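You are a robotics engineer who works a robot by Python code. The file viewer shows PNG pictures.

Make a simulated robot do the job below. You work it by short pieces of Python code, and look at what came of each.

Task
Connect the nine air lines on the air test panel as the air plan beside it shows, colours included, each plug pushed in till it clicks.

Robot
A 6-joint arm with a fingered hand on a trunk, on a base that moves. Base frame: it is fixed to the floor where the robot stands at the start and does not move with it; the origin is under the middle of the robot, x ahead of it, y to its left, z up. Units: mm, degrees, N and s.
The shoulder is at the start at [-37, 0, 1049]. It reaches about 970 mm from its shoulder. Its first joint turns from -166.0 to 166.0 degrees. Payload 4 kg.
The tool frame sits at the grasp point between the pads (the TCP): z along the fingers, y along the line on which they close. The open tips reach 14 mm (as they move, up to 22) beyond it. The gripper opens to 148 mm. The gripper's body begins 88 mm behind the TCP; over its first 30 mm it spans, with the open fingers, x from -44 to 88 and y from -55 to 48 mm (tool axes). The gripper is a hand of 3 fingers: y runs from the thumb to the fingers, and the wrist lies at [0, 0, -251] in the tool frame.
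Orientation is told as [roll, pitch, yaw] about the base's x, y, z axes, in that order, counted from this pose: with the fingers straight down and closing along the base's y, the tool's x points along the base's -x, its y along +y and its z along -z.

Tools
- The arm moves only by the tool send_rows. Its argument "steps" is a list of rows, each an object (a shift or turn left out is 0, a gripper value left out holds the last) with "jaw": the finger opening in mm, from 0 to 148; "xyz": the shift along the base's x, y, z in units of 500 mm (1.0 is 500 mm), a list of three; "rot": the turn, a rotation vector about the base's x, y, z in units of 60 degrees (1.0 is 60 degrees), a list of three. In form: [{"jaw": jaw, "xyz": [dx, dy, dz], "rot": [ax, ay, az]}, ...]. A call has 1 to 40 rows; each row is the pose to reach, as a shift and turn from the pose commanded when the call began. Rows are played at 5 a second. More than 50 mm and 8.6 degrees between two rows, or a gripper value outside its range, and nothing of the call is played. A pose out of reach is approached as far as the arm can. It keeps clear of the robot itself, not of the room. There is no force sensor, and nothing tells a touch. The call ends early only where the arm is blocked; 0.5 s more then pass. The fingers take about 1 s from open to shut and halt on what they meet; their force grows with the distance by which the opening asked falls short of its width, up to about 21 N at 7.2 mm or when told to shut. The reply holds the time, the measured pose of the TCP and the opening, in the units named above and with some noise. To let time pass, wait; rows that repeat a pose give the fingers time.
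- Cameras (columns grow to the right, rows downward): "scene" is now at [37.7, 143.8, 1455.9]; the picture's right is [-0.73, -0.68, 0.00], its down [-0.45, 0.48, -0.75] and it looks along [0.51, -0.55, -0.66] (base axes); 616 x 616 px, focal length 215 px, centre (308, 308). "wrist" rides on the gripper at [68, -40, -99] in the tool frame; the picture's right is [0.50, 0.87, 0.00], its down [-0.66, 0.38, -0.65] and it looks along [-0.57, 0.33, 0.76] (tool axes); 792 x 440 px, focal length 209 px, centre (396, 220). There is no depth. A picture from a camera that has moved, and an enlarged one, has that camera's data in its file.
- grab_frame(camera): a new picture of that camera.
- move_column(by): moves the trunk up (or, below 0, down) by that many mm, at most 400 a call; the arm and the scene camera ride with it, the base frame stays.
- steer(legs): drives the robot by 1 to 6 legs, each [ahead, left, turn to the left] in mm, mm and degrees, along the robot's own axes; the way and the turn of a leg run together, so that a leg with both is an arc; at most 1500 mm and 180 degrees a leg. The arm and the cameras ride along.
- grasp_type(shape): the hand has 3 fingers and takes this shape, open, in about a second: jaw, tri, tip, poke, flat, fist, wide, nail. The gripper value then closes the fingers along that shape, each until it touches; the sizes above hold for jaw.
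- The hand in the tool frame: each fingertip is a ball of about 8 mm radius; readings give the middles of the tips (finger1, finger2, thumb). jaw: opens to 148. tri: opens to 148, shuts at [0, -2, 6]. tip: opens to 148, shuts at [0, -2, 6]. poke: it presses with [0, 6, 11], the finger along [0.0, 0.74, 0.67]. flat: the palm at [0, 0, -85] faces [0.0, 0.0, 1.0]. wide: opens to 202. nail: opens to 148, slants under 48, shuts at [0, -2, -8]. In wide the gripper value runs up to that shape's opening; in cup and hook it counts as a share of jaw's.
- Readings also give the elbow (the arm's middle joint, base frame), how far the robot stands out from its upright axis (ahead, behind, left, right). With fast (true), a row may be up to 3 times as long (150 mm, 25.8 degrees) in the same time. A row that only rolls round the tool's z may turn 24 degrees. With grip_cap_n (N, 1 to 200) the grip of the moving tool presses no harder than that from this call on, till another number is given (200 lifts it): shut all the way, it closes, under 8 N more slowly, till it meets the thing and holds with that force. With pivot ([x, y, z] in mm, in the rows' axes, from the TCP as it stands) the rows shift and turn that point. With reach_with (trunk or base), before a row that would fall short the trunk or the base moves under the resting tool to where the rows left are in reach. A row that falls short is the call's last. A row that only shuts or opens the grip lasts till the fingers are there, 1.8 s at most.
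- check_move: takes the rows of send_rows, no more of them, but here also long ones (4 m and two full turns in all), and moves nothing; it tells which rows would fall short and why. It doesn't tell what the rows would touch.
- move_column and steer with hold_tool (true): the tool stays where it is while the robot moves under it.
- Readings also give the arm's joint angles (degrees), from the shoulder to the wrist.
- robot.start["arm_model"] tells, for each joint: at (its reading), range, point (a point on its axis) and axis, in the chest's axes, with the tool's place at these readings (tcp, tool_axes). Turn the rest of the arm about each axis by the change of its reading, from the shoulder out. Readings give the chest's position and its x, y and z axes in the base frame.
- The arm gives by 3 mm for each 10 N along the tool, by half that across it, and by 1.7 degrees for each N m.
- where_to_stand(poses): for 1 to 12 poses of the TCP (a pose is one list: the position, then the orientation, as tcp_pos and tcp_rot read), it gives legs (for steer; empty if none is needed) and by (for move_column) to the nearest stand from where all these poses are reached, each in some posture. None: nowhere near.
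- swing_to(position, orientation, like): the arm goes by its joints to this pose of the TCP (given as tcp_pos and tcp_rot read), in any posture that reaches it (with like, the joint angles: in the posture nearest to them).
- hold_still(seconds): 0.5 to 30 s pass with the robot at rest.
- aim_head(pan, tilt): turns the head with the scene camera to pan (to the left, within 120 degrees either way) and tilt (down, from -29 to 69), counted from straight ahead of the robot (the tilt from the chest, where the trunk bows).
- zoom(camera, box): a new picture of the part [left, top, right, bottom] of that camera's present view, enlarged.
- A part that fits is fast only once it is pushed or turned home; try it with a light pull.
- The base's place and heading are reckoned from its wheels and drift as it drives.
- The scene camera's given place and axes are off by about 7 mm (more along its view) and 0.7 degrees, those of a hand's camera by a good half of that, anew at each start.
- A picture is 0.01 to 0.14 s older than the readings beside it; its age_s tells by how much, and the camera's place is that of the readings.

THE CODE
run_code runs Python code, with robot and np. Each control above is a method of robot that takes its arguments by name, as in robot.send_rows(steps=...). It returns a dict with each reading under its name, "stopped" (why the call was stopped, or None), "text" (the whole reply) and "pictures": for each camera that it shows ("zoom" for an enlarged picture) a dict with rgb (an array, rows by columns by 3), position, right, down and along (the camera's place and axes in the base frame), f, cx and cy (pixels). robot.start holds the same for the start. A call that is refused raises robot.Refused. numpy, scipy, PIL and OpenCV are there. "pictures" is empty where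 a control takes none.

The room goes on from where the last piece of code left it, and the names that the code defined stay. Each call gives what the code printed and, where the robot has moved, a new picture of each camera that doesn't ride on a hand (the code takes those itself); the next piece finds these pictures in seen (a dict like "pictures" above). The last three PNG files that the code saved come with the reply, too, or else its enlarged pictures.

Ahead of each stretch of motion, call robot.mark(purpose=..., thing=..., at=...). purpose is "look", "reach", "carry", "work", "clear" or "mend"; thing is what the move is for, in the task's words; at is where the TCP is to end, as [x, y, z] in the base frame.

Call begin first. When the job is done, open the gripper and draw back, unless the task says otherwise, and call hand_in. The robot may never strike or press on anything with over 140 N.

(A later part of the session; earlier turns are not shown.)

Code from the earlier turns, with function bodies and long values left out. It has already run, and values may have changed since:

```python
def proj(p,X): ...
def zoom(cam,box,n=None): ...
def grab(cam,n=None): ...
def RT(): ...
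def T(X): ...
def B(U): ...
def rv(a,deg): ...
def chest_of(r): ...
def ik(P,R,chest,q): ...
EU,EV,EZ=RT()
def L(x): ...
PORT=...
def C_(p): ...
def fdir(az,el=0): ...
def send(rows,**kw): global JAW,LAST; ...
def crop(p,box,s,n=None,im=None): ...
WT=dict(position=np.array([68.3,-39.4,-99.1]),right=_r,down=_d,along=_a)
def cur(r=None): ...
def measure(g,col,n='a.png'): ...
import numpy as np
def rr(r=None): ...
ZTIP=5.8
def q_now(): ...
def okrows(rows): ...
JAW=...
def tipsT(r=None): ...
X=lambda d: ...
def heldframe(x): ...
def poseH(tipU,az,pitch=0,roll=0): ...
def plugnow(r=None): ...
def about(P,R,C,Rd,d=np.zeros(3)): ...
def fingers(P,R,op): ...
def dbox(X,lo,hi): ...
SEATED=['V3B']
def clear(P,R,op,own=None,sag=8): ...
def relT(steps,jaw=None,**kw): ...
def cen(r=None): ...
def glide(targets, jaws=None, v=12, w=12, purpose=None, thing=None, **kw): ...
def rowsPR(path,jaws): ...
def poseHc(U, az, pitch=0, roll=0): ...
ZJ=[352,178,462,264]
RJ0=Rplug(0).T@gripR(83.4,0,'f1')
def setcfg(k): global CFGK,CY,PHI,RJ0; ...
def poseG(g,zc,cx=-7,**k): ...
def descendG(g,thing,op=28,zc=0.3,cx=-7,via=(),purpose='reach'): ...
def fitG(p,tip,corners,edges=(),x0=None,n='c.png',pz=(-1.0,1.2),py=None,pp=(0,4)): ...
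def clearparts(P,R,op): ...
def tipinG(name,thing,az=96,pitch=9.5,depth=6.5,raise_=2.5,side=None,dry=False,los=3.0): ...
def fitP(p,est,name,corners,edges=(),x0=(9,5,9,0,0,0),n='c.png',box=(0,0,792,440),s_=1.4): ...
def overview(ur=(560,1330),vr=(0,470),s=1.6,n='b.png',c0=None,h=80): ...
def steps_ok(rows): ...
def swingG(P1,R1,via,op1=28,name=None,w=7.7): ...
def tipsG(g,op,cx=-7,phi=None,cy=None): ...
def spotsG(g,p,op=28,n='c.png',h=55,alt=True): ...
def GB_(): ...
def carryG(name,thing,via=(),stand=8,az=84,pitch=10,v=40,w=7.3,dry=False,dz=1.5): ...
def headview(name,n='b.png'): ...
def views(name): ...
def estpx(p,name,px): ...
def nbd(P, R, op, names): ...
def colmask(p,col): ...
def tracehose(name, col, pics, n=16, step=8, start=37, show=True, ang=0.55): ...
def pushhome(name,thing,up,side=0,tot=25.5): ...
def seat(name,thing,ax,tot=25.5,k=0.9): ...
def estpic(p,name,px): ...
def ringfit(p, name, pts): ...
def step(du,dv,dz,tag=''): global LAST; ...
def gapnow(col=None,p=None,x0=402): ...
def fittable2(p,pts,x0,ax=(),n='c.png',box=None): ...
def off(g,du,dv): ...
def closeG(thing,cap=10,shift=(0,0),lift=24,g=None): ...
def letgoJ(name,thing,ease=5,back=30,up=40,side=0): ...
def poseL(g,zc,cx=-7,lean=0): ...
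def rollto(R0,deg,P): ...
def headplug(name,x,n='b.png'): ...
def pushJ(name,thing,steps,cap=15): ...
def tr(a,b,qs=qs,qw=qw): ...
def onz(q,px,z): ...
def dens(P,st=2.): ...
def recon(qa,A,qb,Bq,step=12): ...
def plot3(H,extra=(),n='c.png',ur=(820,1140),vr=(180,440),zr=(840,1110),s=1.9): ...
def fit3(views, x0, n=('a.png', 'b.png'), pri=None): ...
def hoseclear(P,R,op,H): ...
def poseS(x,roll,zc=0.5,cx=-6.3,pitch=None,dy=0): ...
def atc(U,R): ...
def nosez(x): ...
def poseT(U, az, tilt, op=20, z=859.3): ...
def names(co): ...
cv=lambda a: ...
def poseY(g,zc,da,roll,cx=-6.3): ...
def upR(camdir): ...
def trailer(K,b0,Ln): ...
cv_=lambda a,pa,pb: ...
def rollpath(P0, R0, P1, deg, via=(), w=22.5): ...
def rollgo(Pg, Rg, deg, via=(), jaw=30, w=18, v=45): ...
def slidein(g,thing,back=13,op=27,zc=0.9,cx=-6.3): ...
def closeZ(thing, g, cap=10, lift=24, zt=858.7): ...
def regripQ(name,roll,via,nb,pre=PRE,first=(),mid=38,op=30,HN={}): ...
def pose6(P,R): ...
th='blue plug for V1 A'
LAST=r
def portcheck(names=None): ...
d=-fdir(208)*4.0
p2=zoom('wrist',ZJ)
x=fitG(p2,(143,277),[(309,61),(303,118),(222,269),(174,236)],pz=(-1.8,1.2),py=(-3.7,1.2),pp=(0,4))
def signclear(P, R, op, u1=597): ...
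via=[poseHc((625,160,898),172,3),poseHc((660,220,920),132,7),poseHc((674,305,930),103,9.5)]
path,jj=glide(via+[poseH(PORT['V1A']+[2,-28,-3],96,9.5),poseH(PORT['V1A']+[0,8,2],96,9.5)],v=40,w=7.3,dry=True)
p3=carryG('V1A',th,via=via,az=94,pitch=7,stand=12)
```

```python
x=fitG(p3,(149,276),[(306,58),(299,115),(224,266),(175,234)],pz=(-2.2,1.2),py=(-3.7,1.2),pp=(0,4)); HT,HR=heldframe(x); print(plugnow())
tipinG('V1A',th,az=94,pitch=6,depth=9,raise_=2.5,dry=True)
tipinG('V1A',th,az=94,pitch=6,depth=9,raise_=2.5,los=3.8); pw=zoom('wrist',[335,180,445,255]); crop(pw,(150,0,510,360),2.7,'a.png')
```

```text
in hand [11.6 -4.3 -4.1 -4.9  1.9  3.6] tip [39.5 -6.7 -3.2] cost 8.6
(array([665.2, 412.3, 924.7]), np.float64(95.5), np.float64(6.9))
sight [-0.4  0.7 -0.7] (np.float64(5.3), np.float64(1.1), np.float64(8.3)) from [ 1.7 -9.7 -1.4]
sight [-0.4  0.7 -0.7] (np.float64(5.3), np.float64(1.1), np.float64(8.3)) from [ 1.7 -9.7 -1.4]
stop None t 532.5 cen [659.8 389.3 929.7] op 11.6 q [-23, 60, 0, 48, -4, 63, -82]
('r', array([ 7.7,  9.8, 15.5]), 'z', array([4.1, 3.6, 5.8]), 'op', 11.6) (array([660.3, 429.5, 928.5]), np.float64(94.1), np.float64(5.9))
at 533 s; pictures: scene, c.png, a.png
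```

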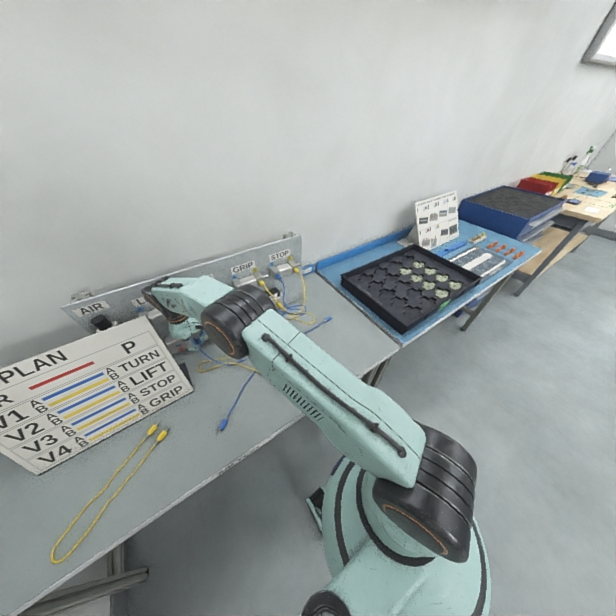

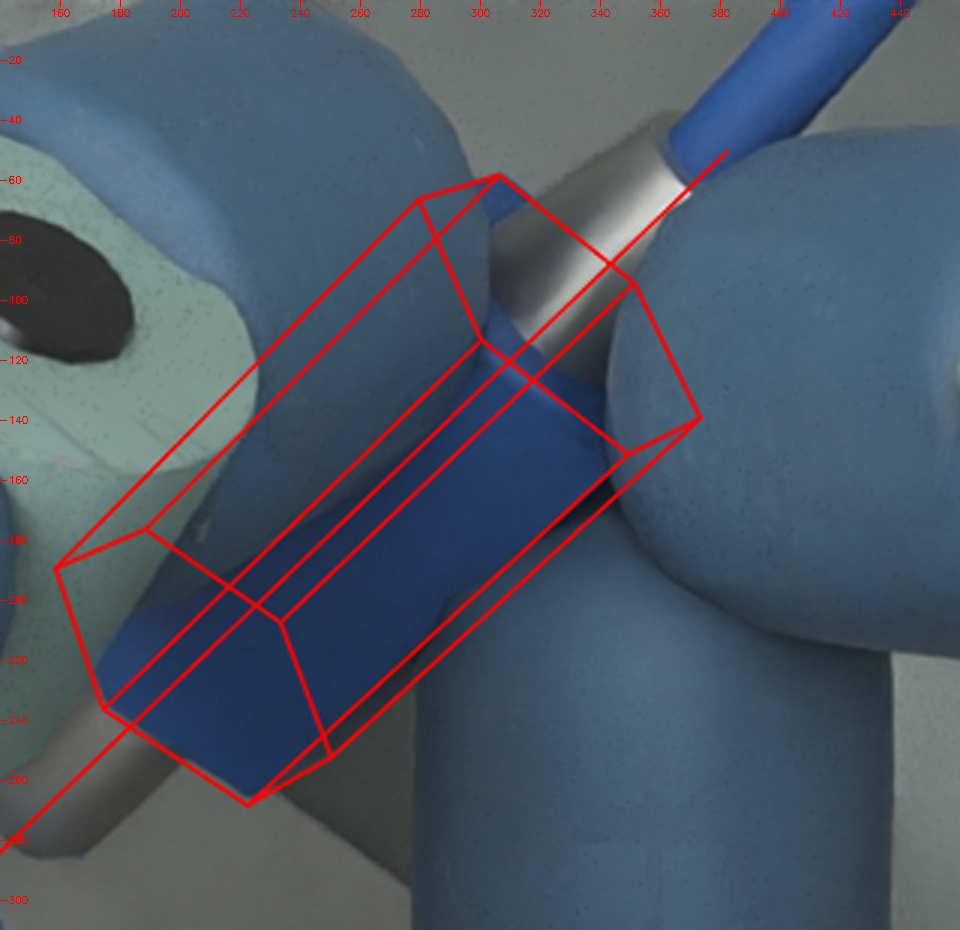

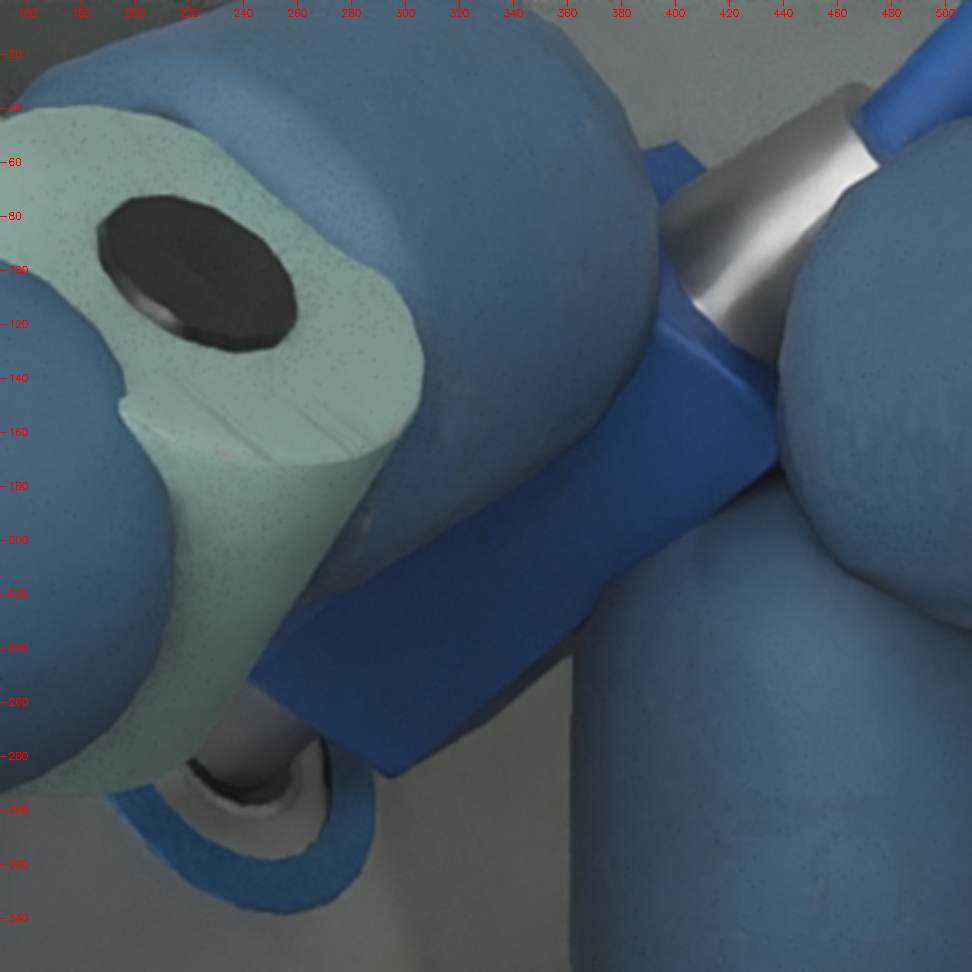

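```python
est=estpx(pw,'V1A',(237,275))
xp=fitP(pw,est,'V1A',[(400,52),(393,120),(295,289),(243,252)],x0=(9,3,3,0,0,0),box=(150,0,500,350),s_=2.6)
P,R=cur(); Cb=B(cen())
for a in (0,5,8,11,14):
    P1,R1=about(P,R,Cb,rv(EU,a),EV*xp[0]); print(a,clearparts(P1,R1,5),signclear(P1,R1,8),ik(P1,R1,chest_of(LAST),q_now())[0].round(0))
```

```text
fix (table axes) [ 1.7  0.3 -0.7] [-0.  0. -0.] cost 0.4
gap,yaw,pitch,roll,du,dz [ 8.5  2.3  3.9  3.3  0.4 -0.1] depth 7.0 cost 1.4 sd [0.3 0.5 0.9]
0 (np.float64(-0.3), np.float64(-4.0), np.float64(5.3)) 37 [-23.  62.  44.  -3.  65. -83.]
5 (np.float64(1.2), np.float64(-1.1), np.float64(6.7)) 26 [-23.  57.  55.  -6.  55. -81.]
8 (np.float64(2.1), np.float64(0.2), np.float64(8.2)) 21 [-24.  55.  60.  -8.  50. -79.]
11 (np.float64(3.1), np.float64(1.5), np.float64(9.6)) 18 [-24.  53.  64. -11.  45. -76.]
14 (np.float64(4.1), np.float64(3.0), np.float64(11.1)) 17 [-25.  51.  68. -14.  40. -73.]
at 533 s; pictures: c.png
```

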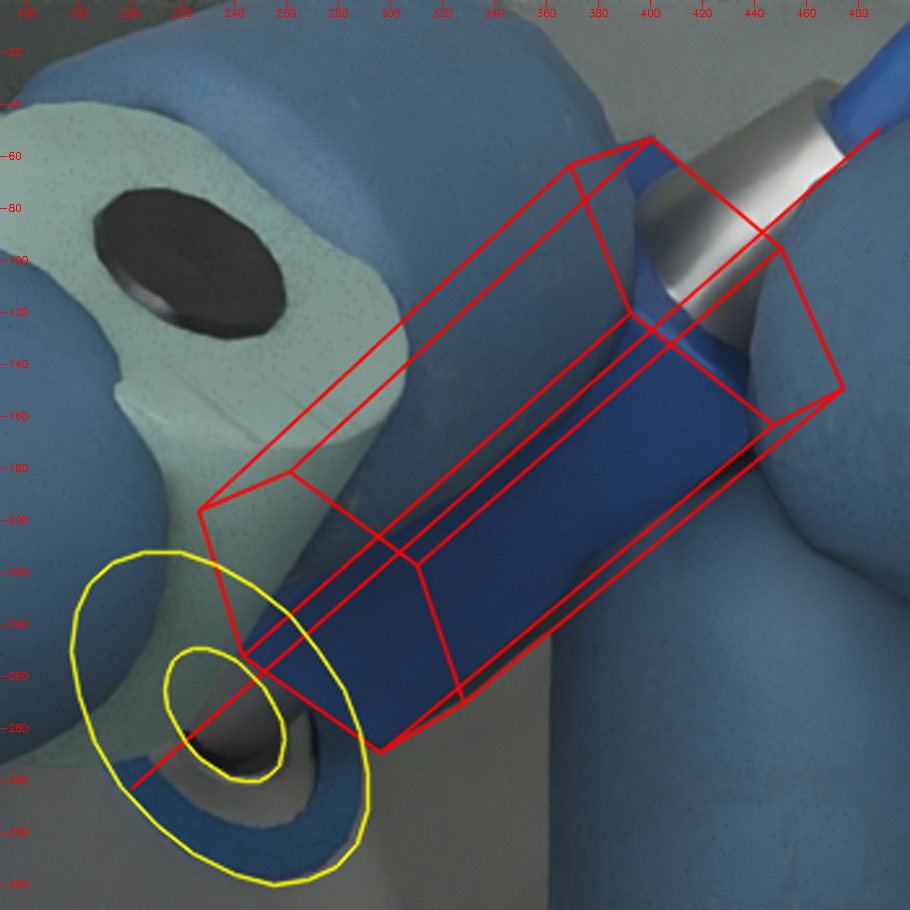

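```python
def pushK(name,thing,steps,cap=15,side=0):
    P,R=cur(); Cb=B(cen()); c0=cen()
    path=[about(P,R,Cb,rv(EU,a),EV*b+EZ*c+EU*side*min(1,b/3)) for a,b,c in steps]
    robot.mark(purpose='work',thing=thing,at=L(P+EV*min(steps[-1][1],8)))
    send(rowsPR(path,JAW),grip_cap_n=cap); print(rr(),(cen()-c0).round(1))
pushK('V1A','blue plug at V1 A',[(1,1.2,1),(3,3.5,1.8),(5.5,6.5,2),(7.5,10,2),(9,13,2),(9,14.5,2)],side=-0.7)
p0=zoom('wrist',[335,180,445,255]); crop(p0,(150,0,510,360),2.7,'a.png')
```

```text
stop None t 534.2 cen [658.1 400.6 933.6] op 11.7 q [-24, 55, 0, 59, -9, 50, -78]
('r', array([10.1,  7.7, 13.4]), 'z', array([5. , 2.5, 5. ]), 'op', 11.7) [-1.7 11.3  3.9]
at 534 s; pictures: scene, a.png
```

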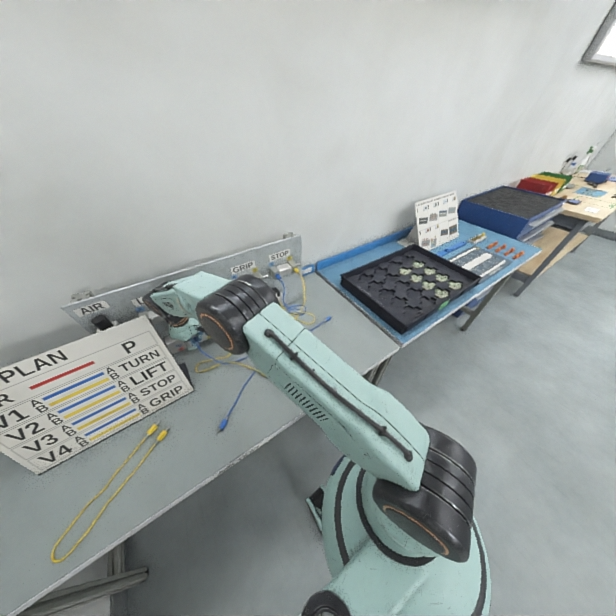

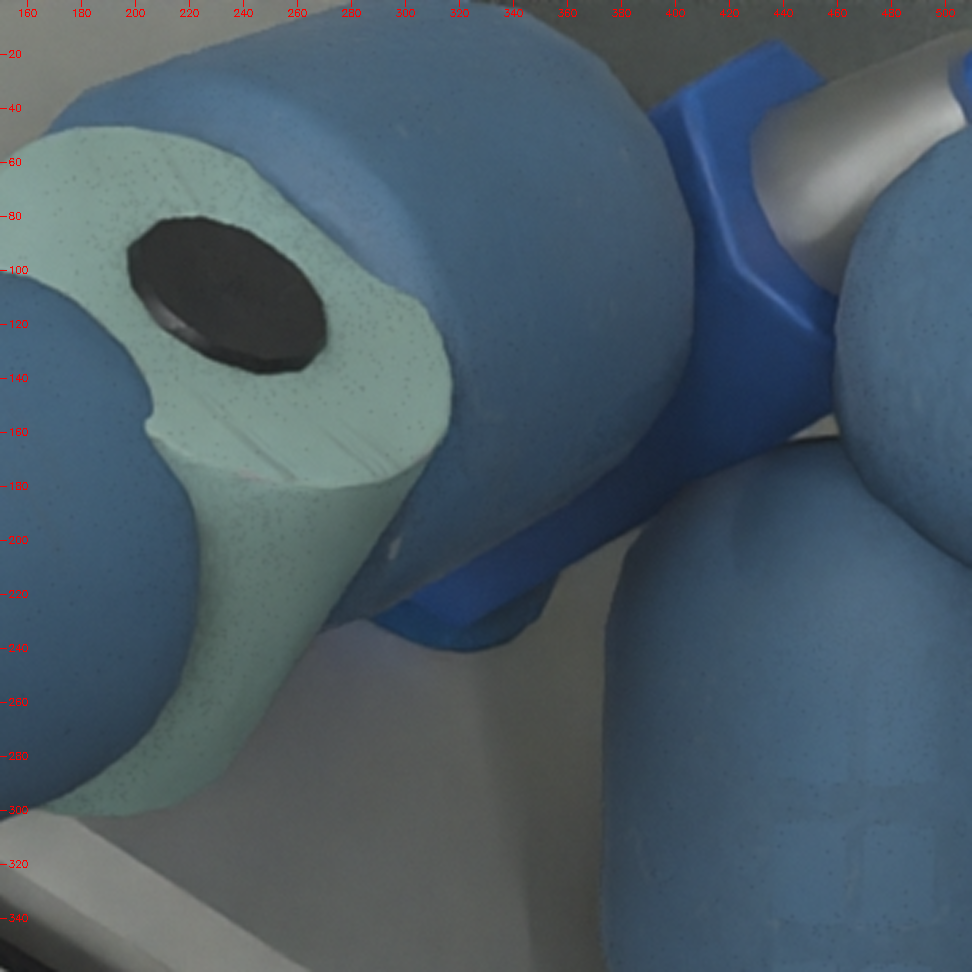

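```python
c0=cen(); relT([(0,1.2,-1.0),(0,3,-1.5)],3); print(rr(),(cen()-c0).round(1))
p1=zoom('wrist',[335,180,445,255]); crop(p0,(260,150,420,270),5,'a.png'); crop(p1,(260,150,420,270),5,'b.png')
```

```text
stop None t 534.9 cen [658.3 402.5 933.5] op 11.6 q [-24, 55, 0, 58, -9, 50, -79]
('r', array([11.3,  7.2, 13.5]), 'z', array([6. , 1.5, 4.3]), 'op', 11.6) [ 0.1  1.9 -0.1]
at 535 s; pictures: scene, a.png, b.png
```

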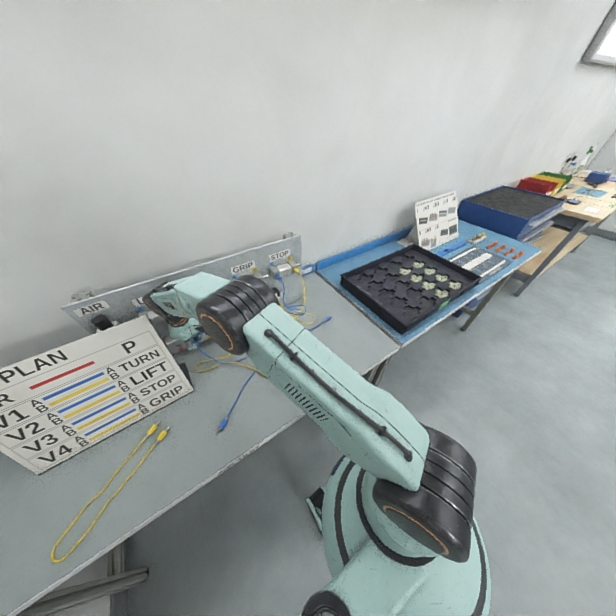

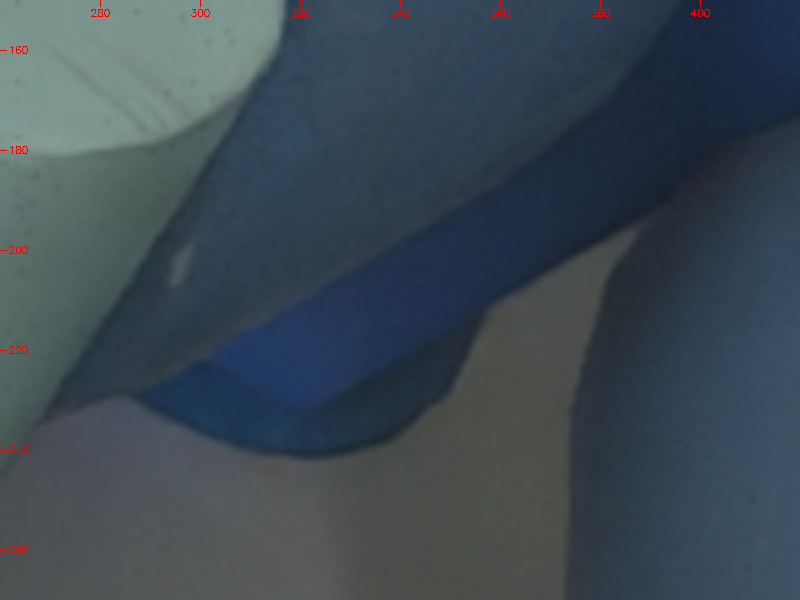

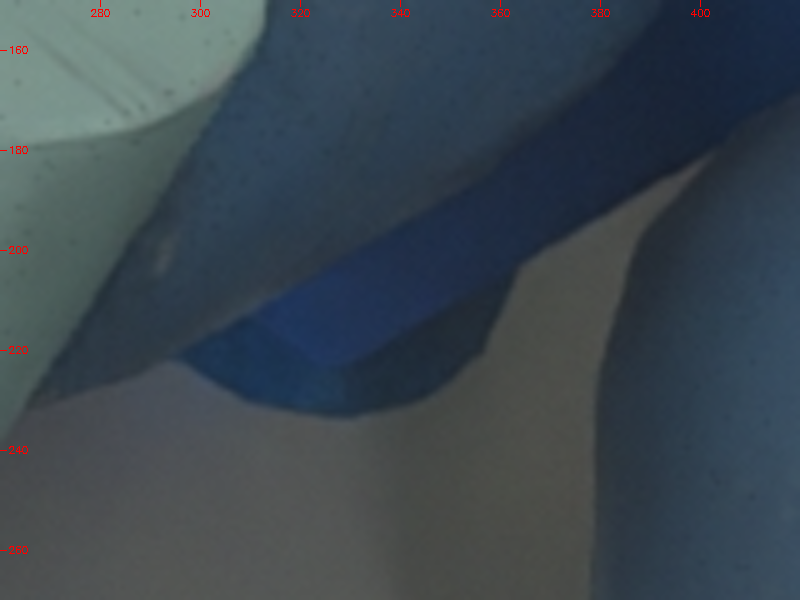

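```python
def letgoK(name,thing,ease=4,back=30,up=40,side=0,lean=(0,0,0,-1,-4,-7)):
    robot.mark(purpose='clear',thing=thing,at=L(cur()[0]-EV*(back+ease)+EZ*up+EU*side))
    P,R=cur(); Cb=B(cen())
    path=[about(P,R,Cb,rv(EU,a),-EV*b+EZ*c+EU*side*s) for a,(b,c,s) in zip(lean,((ease*0.7,0,0),(ease+1,0,0),(ease+2.5,1.5,0),(ease+7,8,0.1),(ease+back*0.55,up*0.55,0.55),(ease+back,up,1)))]
    js=[JAW,19,25,30,32,32]; print([clear(a,b,j)['panel'] for (a,b),j in zip(path,js)],[signclear(a,b,j) for (a,b),j in zip(path,js)]); send(rowsPR(path,js))
letgoK('V1A','blue plug at V1 A',ease=3.5,back=32,up=38,side=14); SEATED.append('V1A'); print(rr())
W=grab('wrist','b.png'); c=proj(C_(W),B(PORT['V1A'])); print(c); pz_=zoom('wrist',[c[0]-66,c[1]-45,c[0]+66,c[1]+29],'a.png')
```

```text
[np.float64(0.1), np.float64(-2.7), np.float64(-3.2), np.float64(1.7), np.float64(13.2), np.float64(17.1)] [17, 16, 16, 16, 23, 28]
stop None t 536.7 cen [673.8 371.8 967.7] op 31.1 q [-23, 51, 0, 60, -4, 58, -82]
('r', array([24.2, 23.5, 24.1]), 'z', array([5.6, 6.4, 6.4]), 'op', 31.1)
[368.2 211.1]
at 537 s; pictures: scene, b.png, a.png
```

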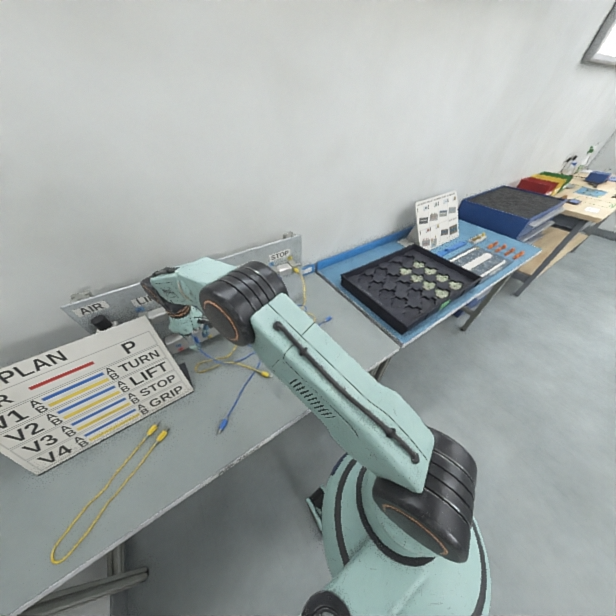

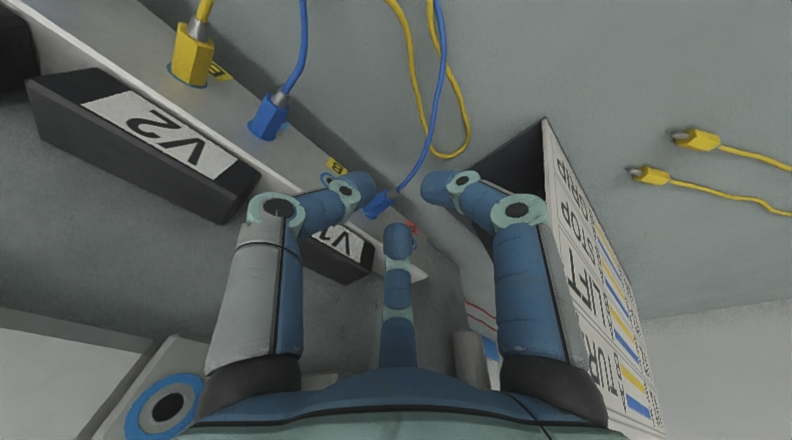

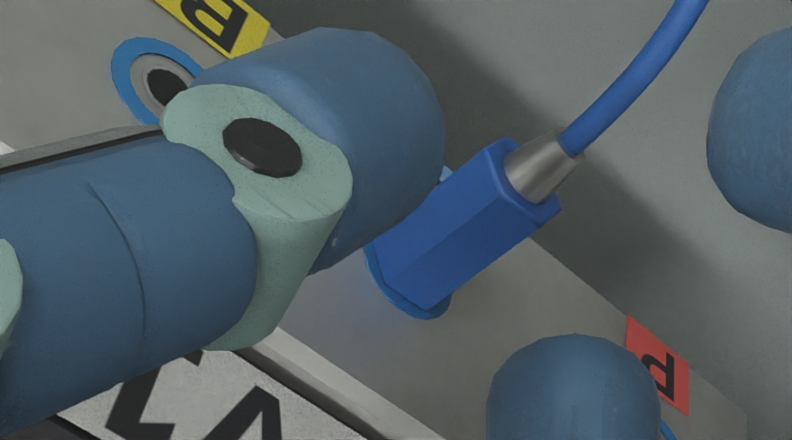

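```python
def portshot(name,W=None,n=None,s=5,h=75):
    W=W or grab('wrist'); c=proj(C_(W),B(PORT[name]-[0,8,0])); c=np.clip(c,[66,37],[726,403]); p=zoom('wrist',[c[0]-66,c[1]-37,c[0]+66,c[1]+37])
    m=proj(C_(p),B(PORT[name]-[0,10,0])).astype(int)
    if n: crop(p,(max(m[0]-h*1.5,0),max(m[1]-h*1.3,0),min(m[0]+h*1.5,792),min(m[1]+h*1.3,440)),s,n)
    return p
sA=portshot('V1A',W,'a.png',4); sB=portshot('V2A',W,'b.png',3,100); sC=portshot('V2B',W,'c.png',2.5,130)
```

```text
Traceback (most recent call last):
  File "code384", line 6, in <module>
    sA=portshot('V1A',W,'a.png',4); sB=portshot('V2A',W,'b.png',3,100); sC=portshot('V2B',W,'c.png',2.5,130)
  File "code384", line 4, in portshot
    if n: crop(p,(max(m[0]-h*1.5,0),max(m[1]-h*1.3,0),min(m[0]+h*1.5,792),min(m[1]+h*1.3,440)),s,n)
          ~~~~^^^^^^^^^^^^^^^^^^^^^^^^^^^^^^^^^^^^^^^^^^^^^^^^^^^^^^^^^^^^^^^^^^^^^^^^^^^^^^^^^^^^^
  File "code35", line 4, in crop
    o=cv2.resize(im[box[1]:box[3],box[0]:box[2]],None,fx=s,fy=s,interpolation=cv2.INTER_CUBIC)
                 ~~^^^^^^^^^^^^^^^^^^^^^^^^^^^^^
TypeError: slice indices must be integers or None or have an __index__ method
at 537 s; pictures: 1671_zoom.png
```

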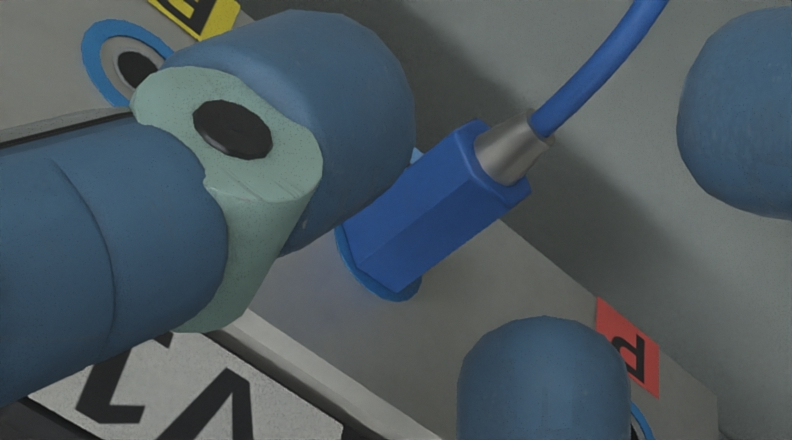

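```python
def portshot(name,W=None,n=None,size=800):
    W=W or grab('wrist'); c=proj(C_(W),B(PORT[name]-[0,8,0])); c=np.clip(c,[66,37],[726,403]); p=zoom('wrist',[c[0]-66,c[1]-37,c[0]+66,c[1]+37]); q=C_(p)
    m=proj(q,B(PORT[name]-[0,4,0])); h=15*q['f']/((B(PORT[name])-q['position'])@q['along'])*np.hypot(1,np.hypot(m[0]-q['cx'],m[1]-q['cy'])/q['f'])
    if n: crop(p,[int(a) for a in (max(m[0]-h,0),max(m[1]-h,0),min(m[0]+h,792),min(m[1]+h,440))],size/(2*h),n)
    return p
sA=portshot('V1A',W,'a.png'); sB=portshot('V2A',W,'b.png'); sC=portshot('V2B',W,'c.png')
```

```text
at 537 s; pictures: a.png, b.png, c.png
```

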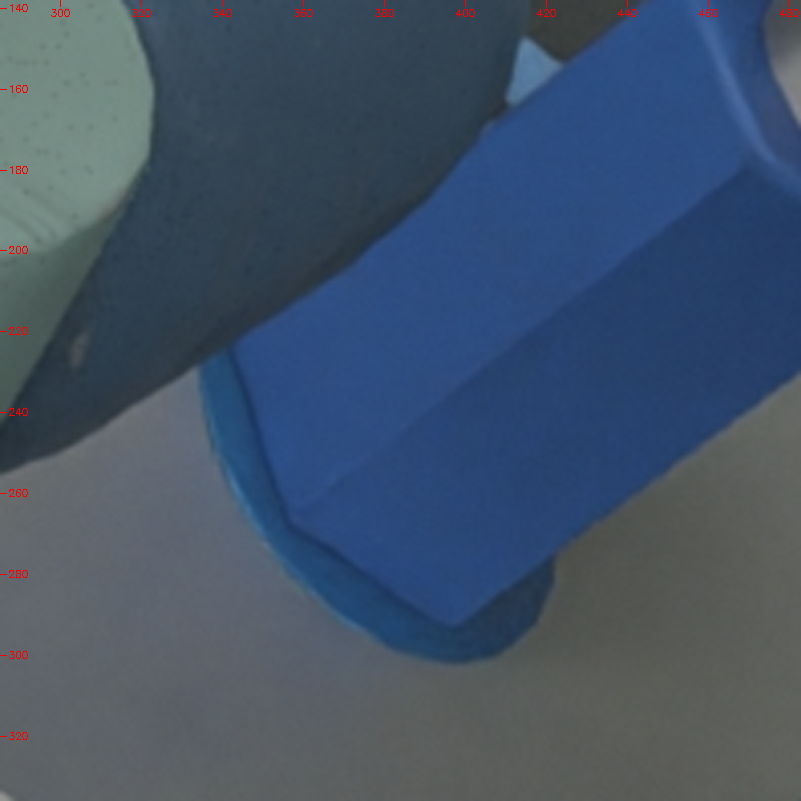

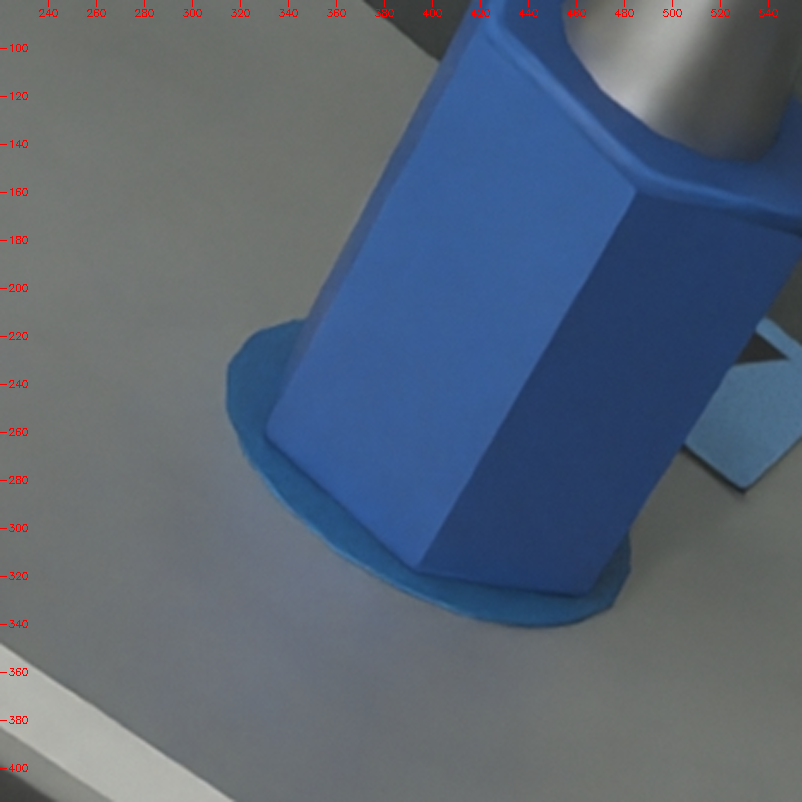

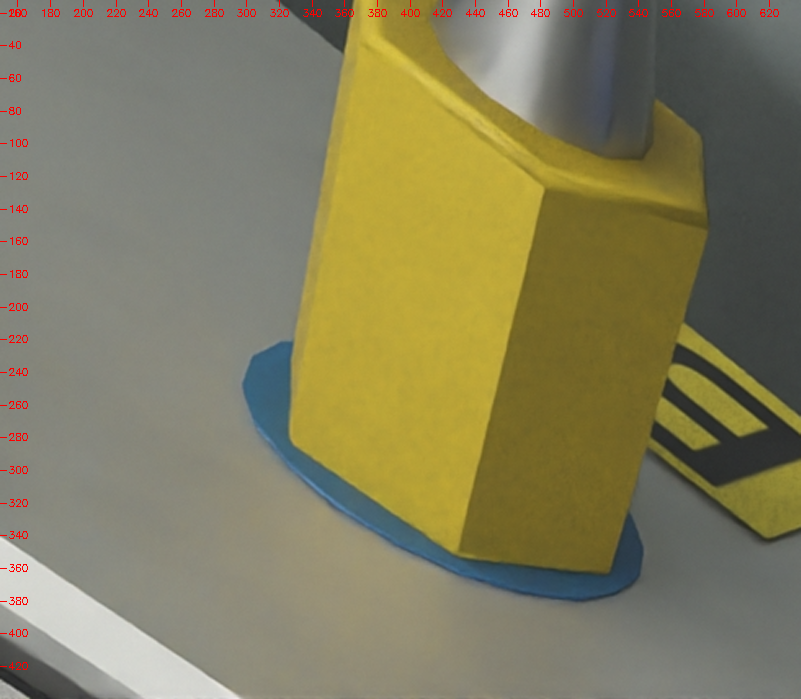

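```python
setcfg('D'); g=np.array([492,174,37.]); th='yellow plug for V1 B'
Pg,Rg=poseG(g,46,-6.3)
path,rows=rollgo(Pg,Rg,143,via=[(682,300,968),(665,215,955),(590,165,935)],w=13,v=36); print([signclear(a,b,30) for a,b in path],okrows(rows))
if min(signclear(a,b,30) for a,b in path)>15 and okrows(rows):
    robot.mark(purpose='reach',thing=th,at=L(Pg-EZ*45)); send(rows,fast=True); print(rr()); g1,p=measure(g,'y'); spotsG(g1,p,27)
```

```text
13 rows {'panel': 24.8, 'cam': 120.9, 'seated': 33.2, 'table': 45.2} q [-46.  34.  66.  -6.  40. -76.] [-23.  49.  99.  -5.  56.  77.] end [-46.  49.  78.  -5.  50.  77.]
[32, 34, 37, 47, 60, 66, 70, 74, 82, 80, 68, 56, 51] True
stop None t 539.9 cen [488.8 168.3 904.8] op 30.0 q [-46, 49, 0, 78, -5, 50, 77]
('r', array([23.2, 23.5, 22.9]), 'z', array([5.9, 6.4, 6.5]), 'op', 30.0)
plug [486.  176.1  32.9 857.5] 0.12
at 540 s; pictures: scene, a.png, c.png
```

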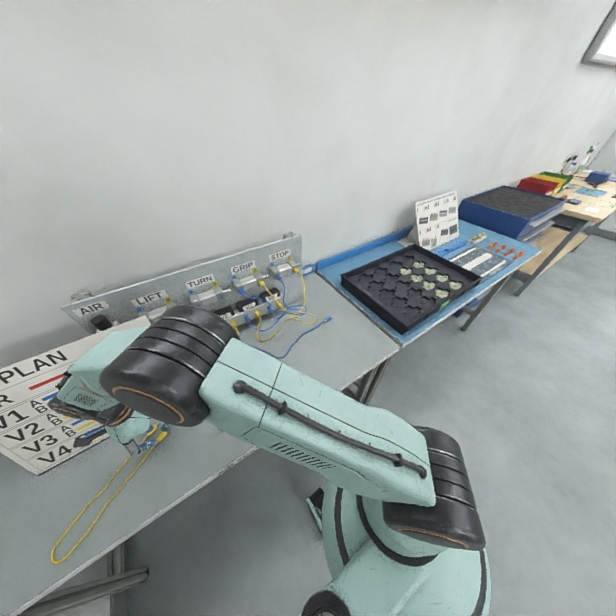

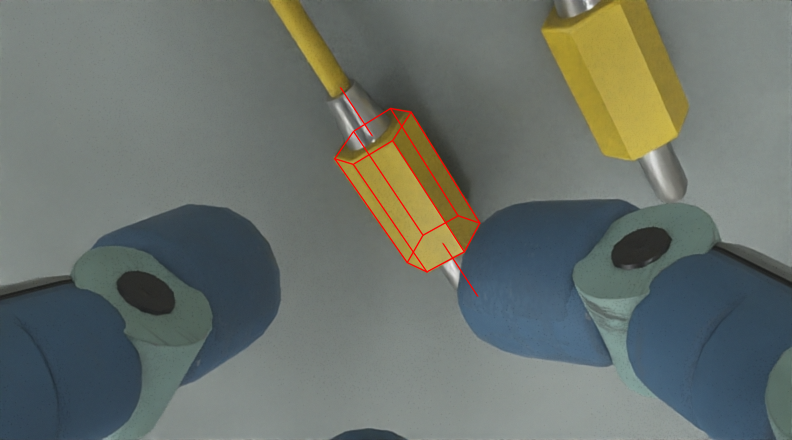

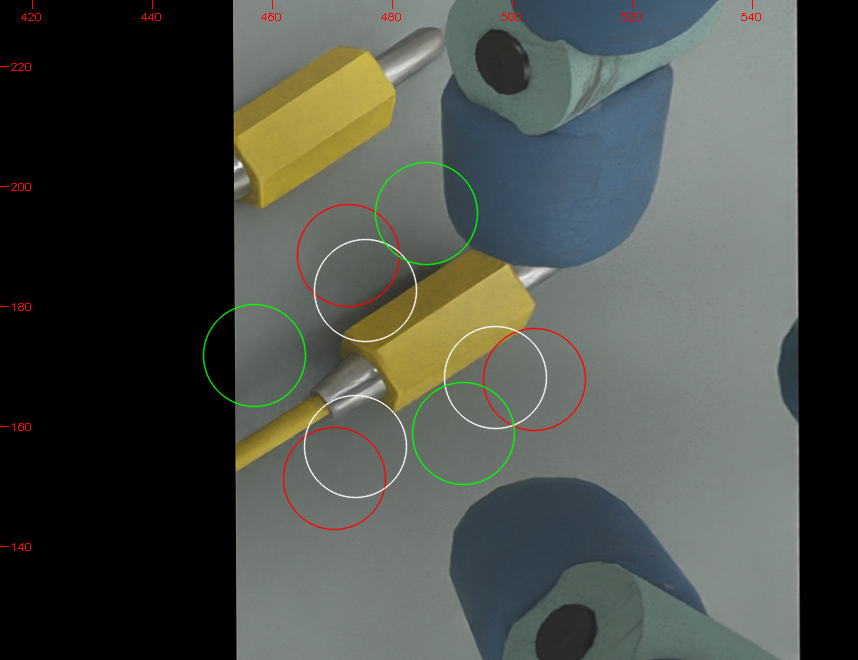

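```python
def closeZ(thing,g,cap=10,lift=24,zt=858.7,cx=-6.3):
    P,R=poseG(g,0.9,cx); d=P-cur()[0]; d[2]=zt-tipsT()[:,2].mean(); d[:2]*=np.linalg.norm(d[:2])>0.9
    if abs(d[2])<0.45: d[2]=0
    print('shift',(RT()@d).round(1))
    send(([dict(jaw=JAW,xyz=X(d))] if np.linalg.norm(d)>0.3 else [])+[dict(jaw=3,xyz=X(d))]*2,grip_cap_n=cap); print(rr(),tipsT()[:,2].round(1))
    robot.mark(purpose='carry',thing=thing,at=L(cur()[0]+EZ*lift))
    relT([(0,0,z) for z in (1,2.3,4.5,9,17,lift)],3); print(rr(),[np.round(RJ0@(np.array(t)-[0,0,ZTIP]),1) for t in LAST['fingertips']])
    p2=zoom('wrist',ZJ); crop(p2,(280,0,620,320) if CFGK=='D' else (120,0,460,320),3,'a.png'); return p2
descendG(g1,th,op=26.5,zc=0.9,cx=-7.8); g2,p=measure(g1,'y','b.png'); p2=closeZ(th,g2,cx=-7.8)
```

```text
5 rows {'panel': 225.8, 'cam': 271.0, 'seated': 99.0, 'table': 0.1} q [-46.  50.  76.  -5.  47.  79.] [-46.  54.  77.  -5.  50.  82.] end [-46.  54.  76.  -5.  47.  82.]
stop None t 541.3 cen [481.9 169.3 860.3] op 27.1 q [-46, 54, 0, 76, -5, 47, 81]
('r', array([20.5, 20.1, 21.5]), 'z', array([6. , 7. , 5.4]), 'op', 27.1) [859.2 858.3 860. ]
plug [487.  176.5  33.  857.5] 0.11
shift [ 0.   0.  -0.5]
stop None t 542.4 cen [482.2 169.4 859.8] op 17.5 q [-46, 54, 0, 76, -5, 47, 81]
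('r', array([17.4, 14.7, 13.5]), 'z', array([4.7, 4.2, 5.6]), 'op', 17.5) [860.1 860.6 859.2]
stop None t 544.0 cen [482.8 168.4 881.1] op 16.3 q [-46, 52, 0, 76, -5, 49, 81]
('r', array([16.8,  9.8, 10.5]), 'z', array([5. , 1.6, 3.6]), 'op', 16.3) [array([ 3.7, 16.4,  0.8]), array([ 6.6, -7.3,  4.2]), array([-9.4, -4.7,  2.2])]
at 544 s; pictures: scene, b.png, a.png
```

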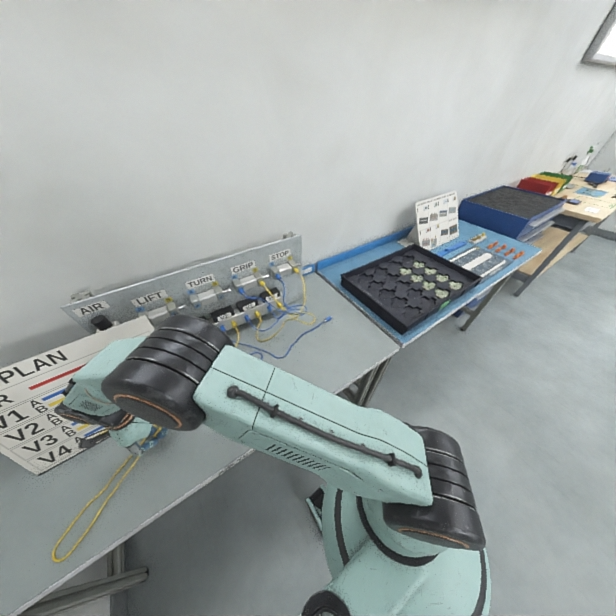

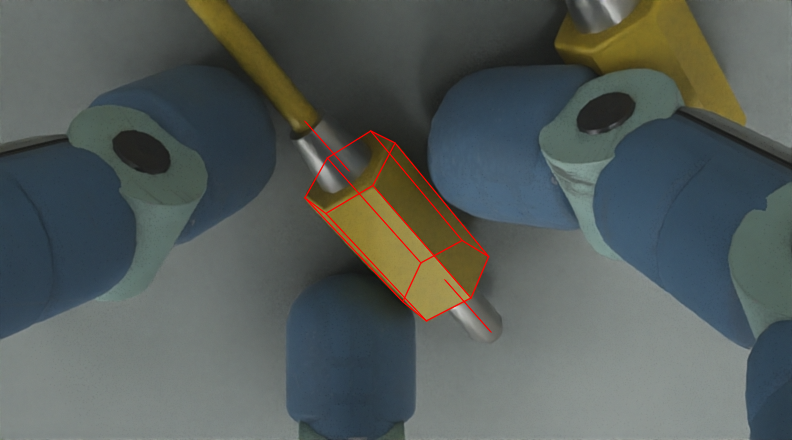

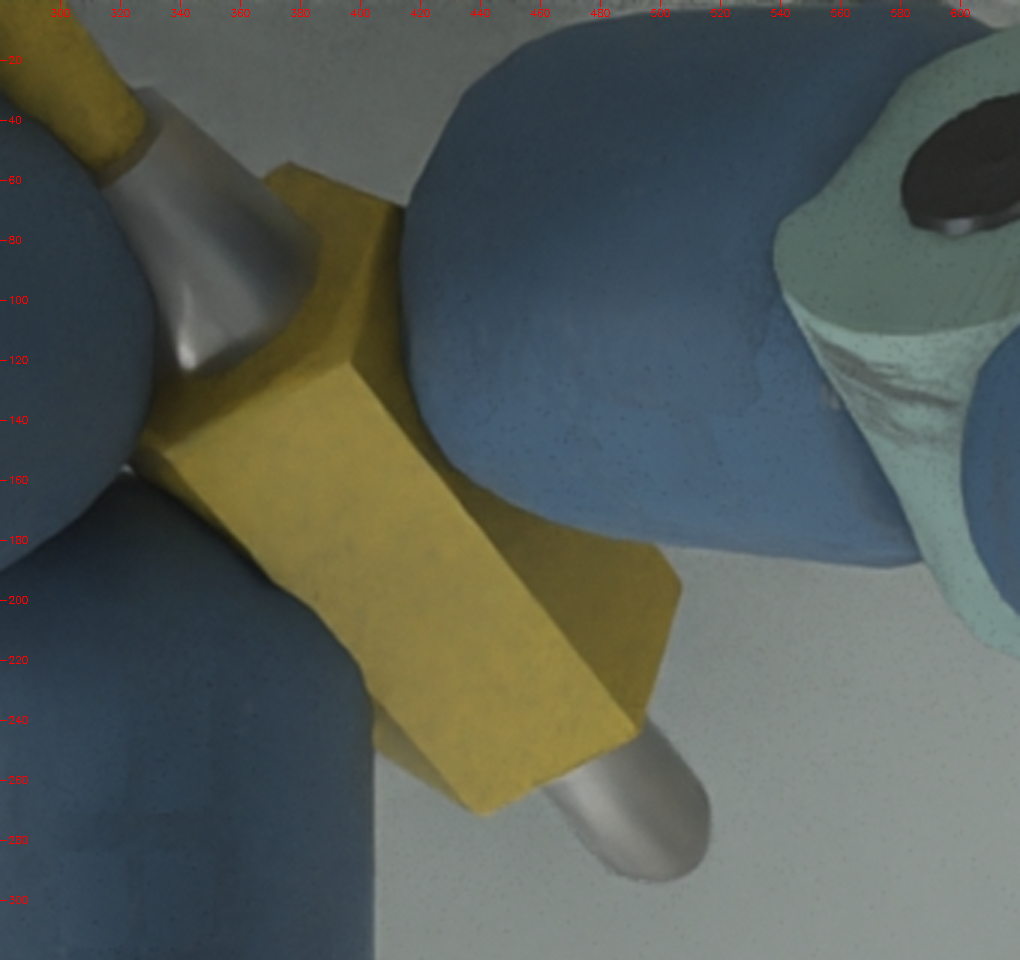

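```python
x=fitG(p2,(506,281),[(376,54),(414,69),(397,121),(338,153),(441,272),(493,244),(507,196),(405,250)],pz=(-1.8,1.2),py=(4.5,1.5),pp=(0,5)); HT,HR=heldframe(x); print(plugnow())
via=[poseHc((560,135,905),20,3),poseHc((680,160,930),42,6),poseHc((718,285,937),78,7)]
path,jj=glide(via+[poseH(PORT['V1B']+[0,-10,0],87,7)],v=40,w=7.3,dry=True); print([signclear(a,b,12) for a,b in path])
p3=carryG('V1B',th,via=via,az=87,pitch=7,stand=10); crop(p3,(280,0,660,380),2.5,'a.png'); overview((250,1000),(0,470),1.4,'b.png',c0=[550,200,850],h=150)
```

```text
in hand [ 8.9  3.9 -1.2 -3.8 -4.3 -5.5] tip [36.8  2.  -3.3] cost 17.0
(array([512.4, 190.2, 876.9]), np.float64(29.4), np.float64(-4.4))
[62, 85, 95, 94, 93, 95, 97, 92, 84, 74, 65, 62, 58, 46, 43]
15 rows {'panel': 14.0, 'cam': 118.8, 'seated': 16.6, 'table': 27.0} q [-47.  30.  72. -24.  32.   0.] [-21.  50. 111.  -7.  48.  99.] end [-21.  49.  72.  -9.  44.   0.]
tip v max 412.0
stop None t 547.4 cen [709.7 378.  924.5] op 16.0 q [-20, 50, 0, 71, -9, 44, 0]
('r', array([16.6,  9.8, 10.5]), 'z', array([4.4, 1.6, 3.6]), 'op', 16.0)
V1B [-1.9 -0.   1.2] 0.8 0.6
P [-0.9  0.   1.3] 0.87 0.74
fix (table axes) [ 1.5 -0.8 -0.1] [-0.1  0.   0. ] cost 0.4
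(array([708.9, 414.3, 928.2]), np.float64(86.8), np.float64(7.2))
at 548 s; pictures: scene, c.png, a.png, b.png
```

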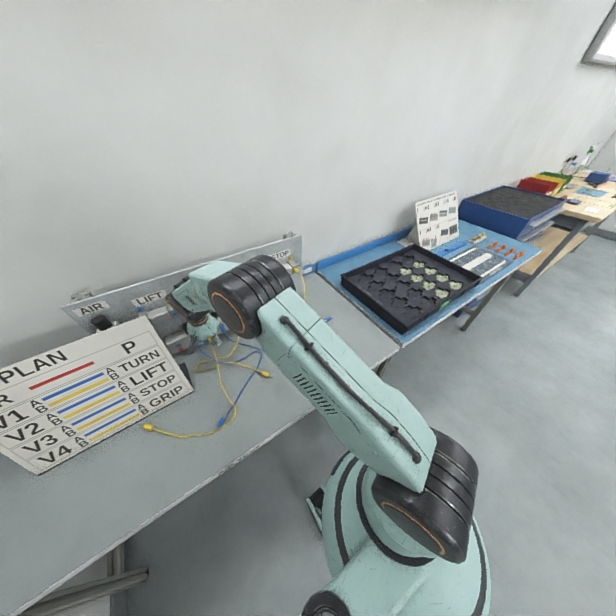

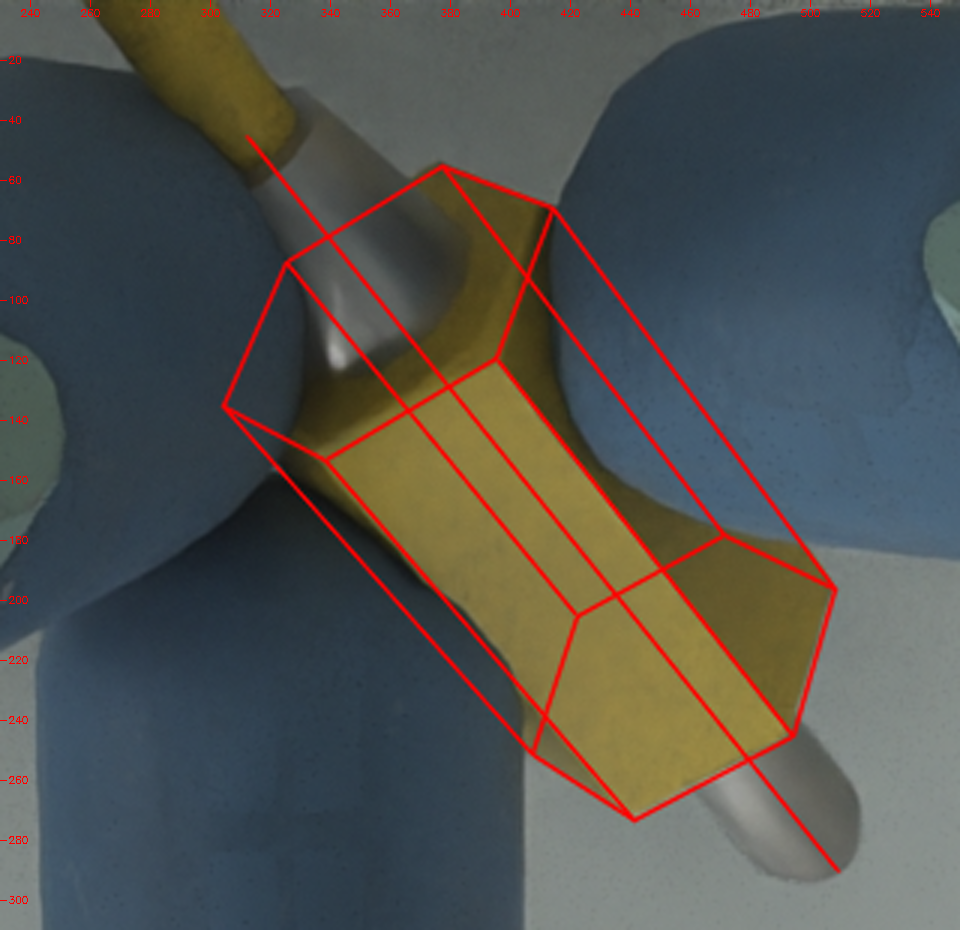

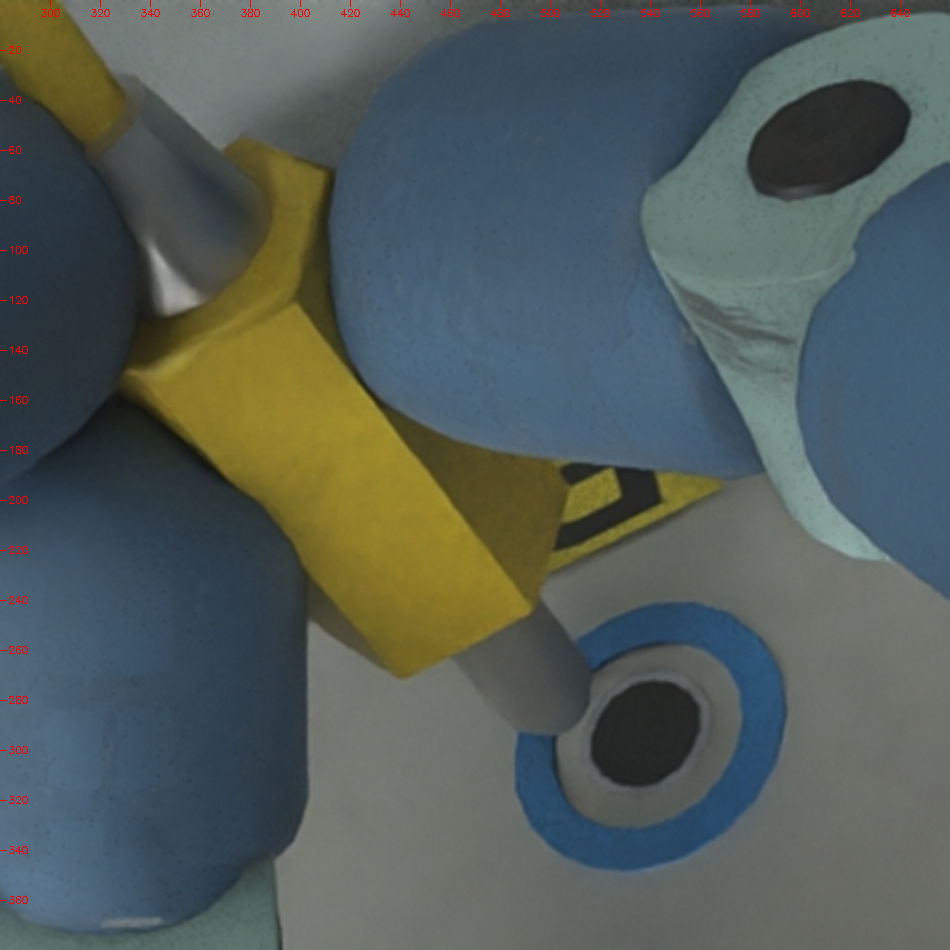

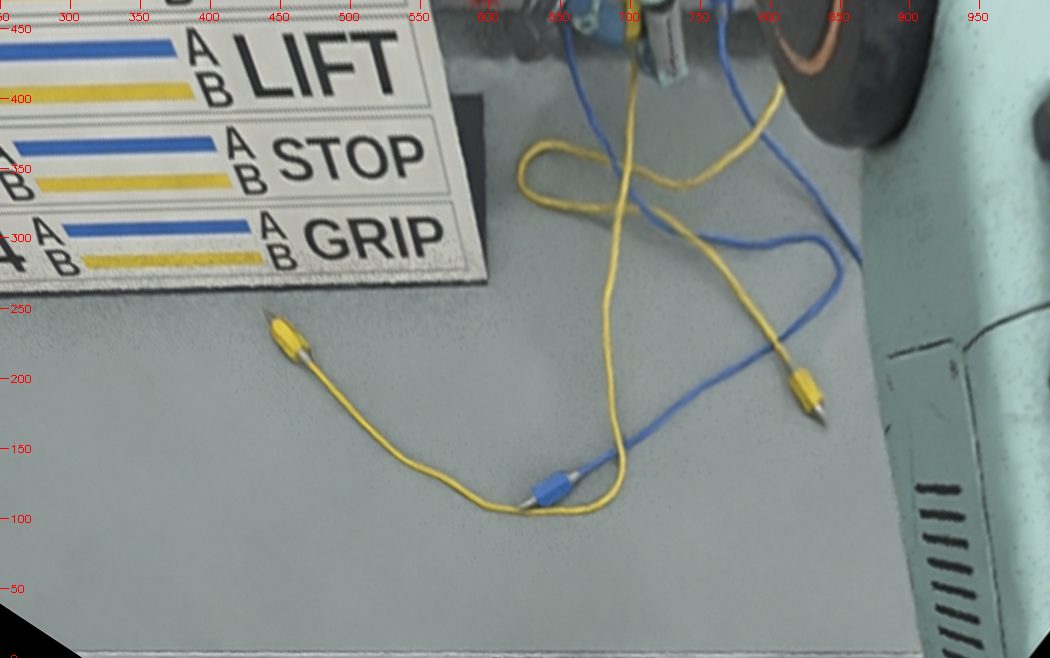

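```python
x=fitG(p3,(505,282),[(377,54),(413,69),(399,121),(338,154),(441,272),(493,243),(508,194),(404,249)],pz=(-1.8,1.2),py=(4.5,1.5),pp=(0,5)); HT,HR=heldframe(x); print(plugnow())
tipinG('V1B',th,az=87.5,pitch=5,depth=8,raise_=2.2); pw=zoom('wrist',[350,180,460,255]); crop(pw,(300,0,660,360),2.7,'a.png')
```

```text
in hand [ 8.8  4.  -1.1 -3.8 -4.9 -5.4] tip [36.6  2.1 -3.5] cost 21.6
(array([708.8, 414.2, 928. ]), np.float64(86.9), np.float64(6.6))
sight [ 0.3  0.8 -0.6] (np.float64(1.5), np.float64(-2.1), np.float64(-1.5)) from [ 1.4 -7.8  1.9]
stop None t 549.3 cen [709.2 390.1 925.3] op 16.0 q [-20, 52, 0, 65, -6, 49, -2]
('r', array([15.7,  8.2, 10.5]), 'z', array([5.1, 1.6, 3.6]), 'op', 16.0) (array([706.4, 426.8, 927.3]), np.float64(87.3), np.float64(5.0))
at 549 s; pictures: scene, c.png, a.png
```

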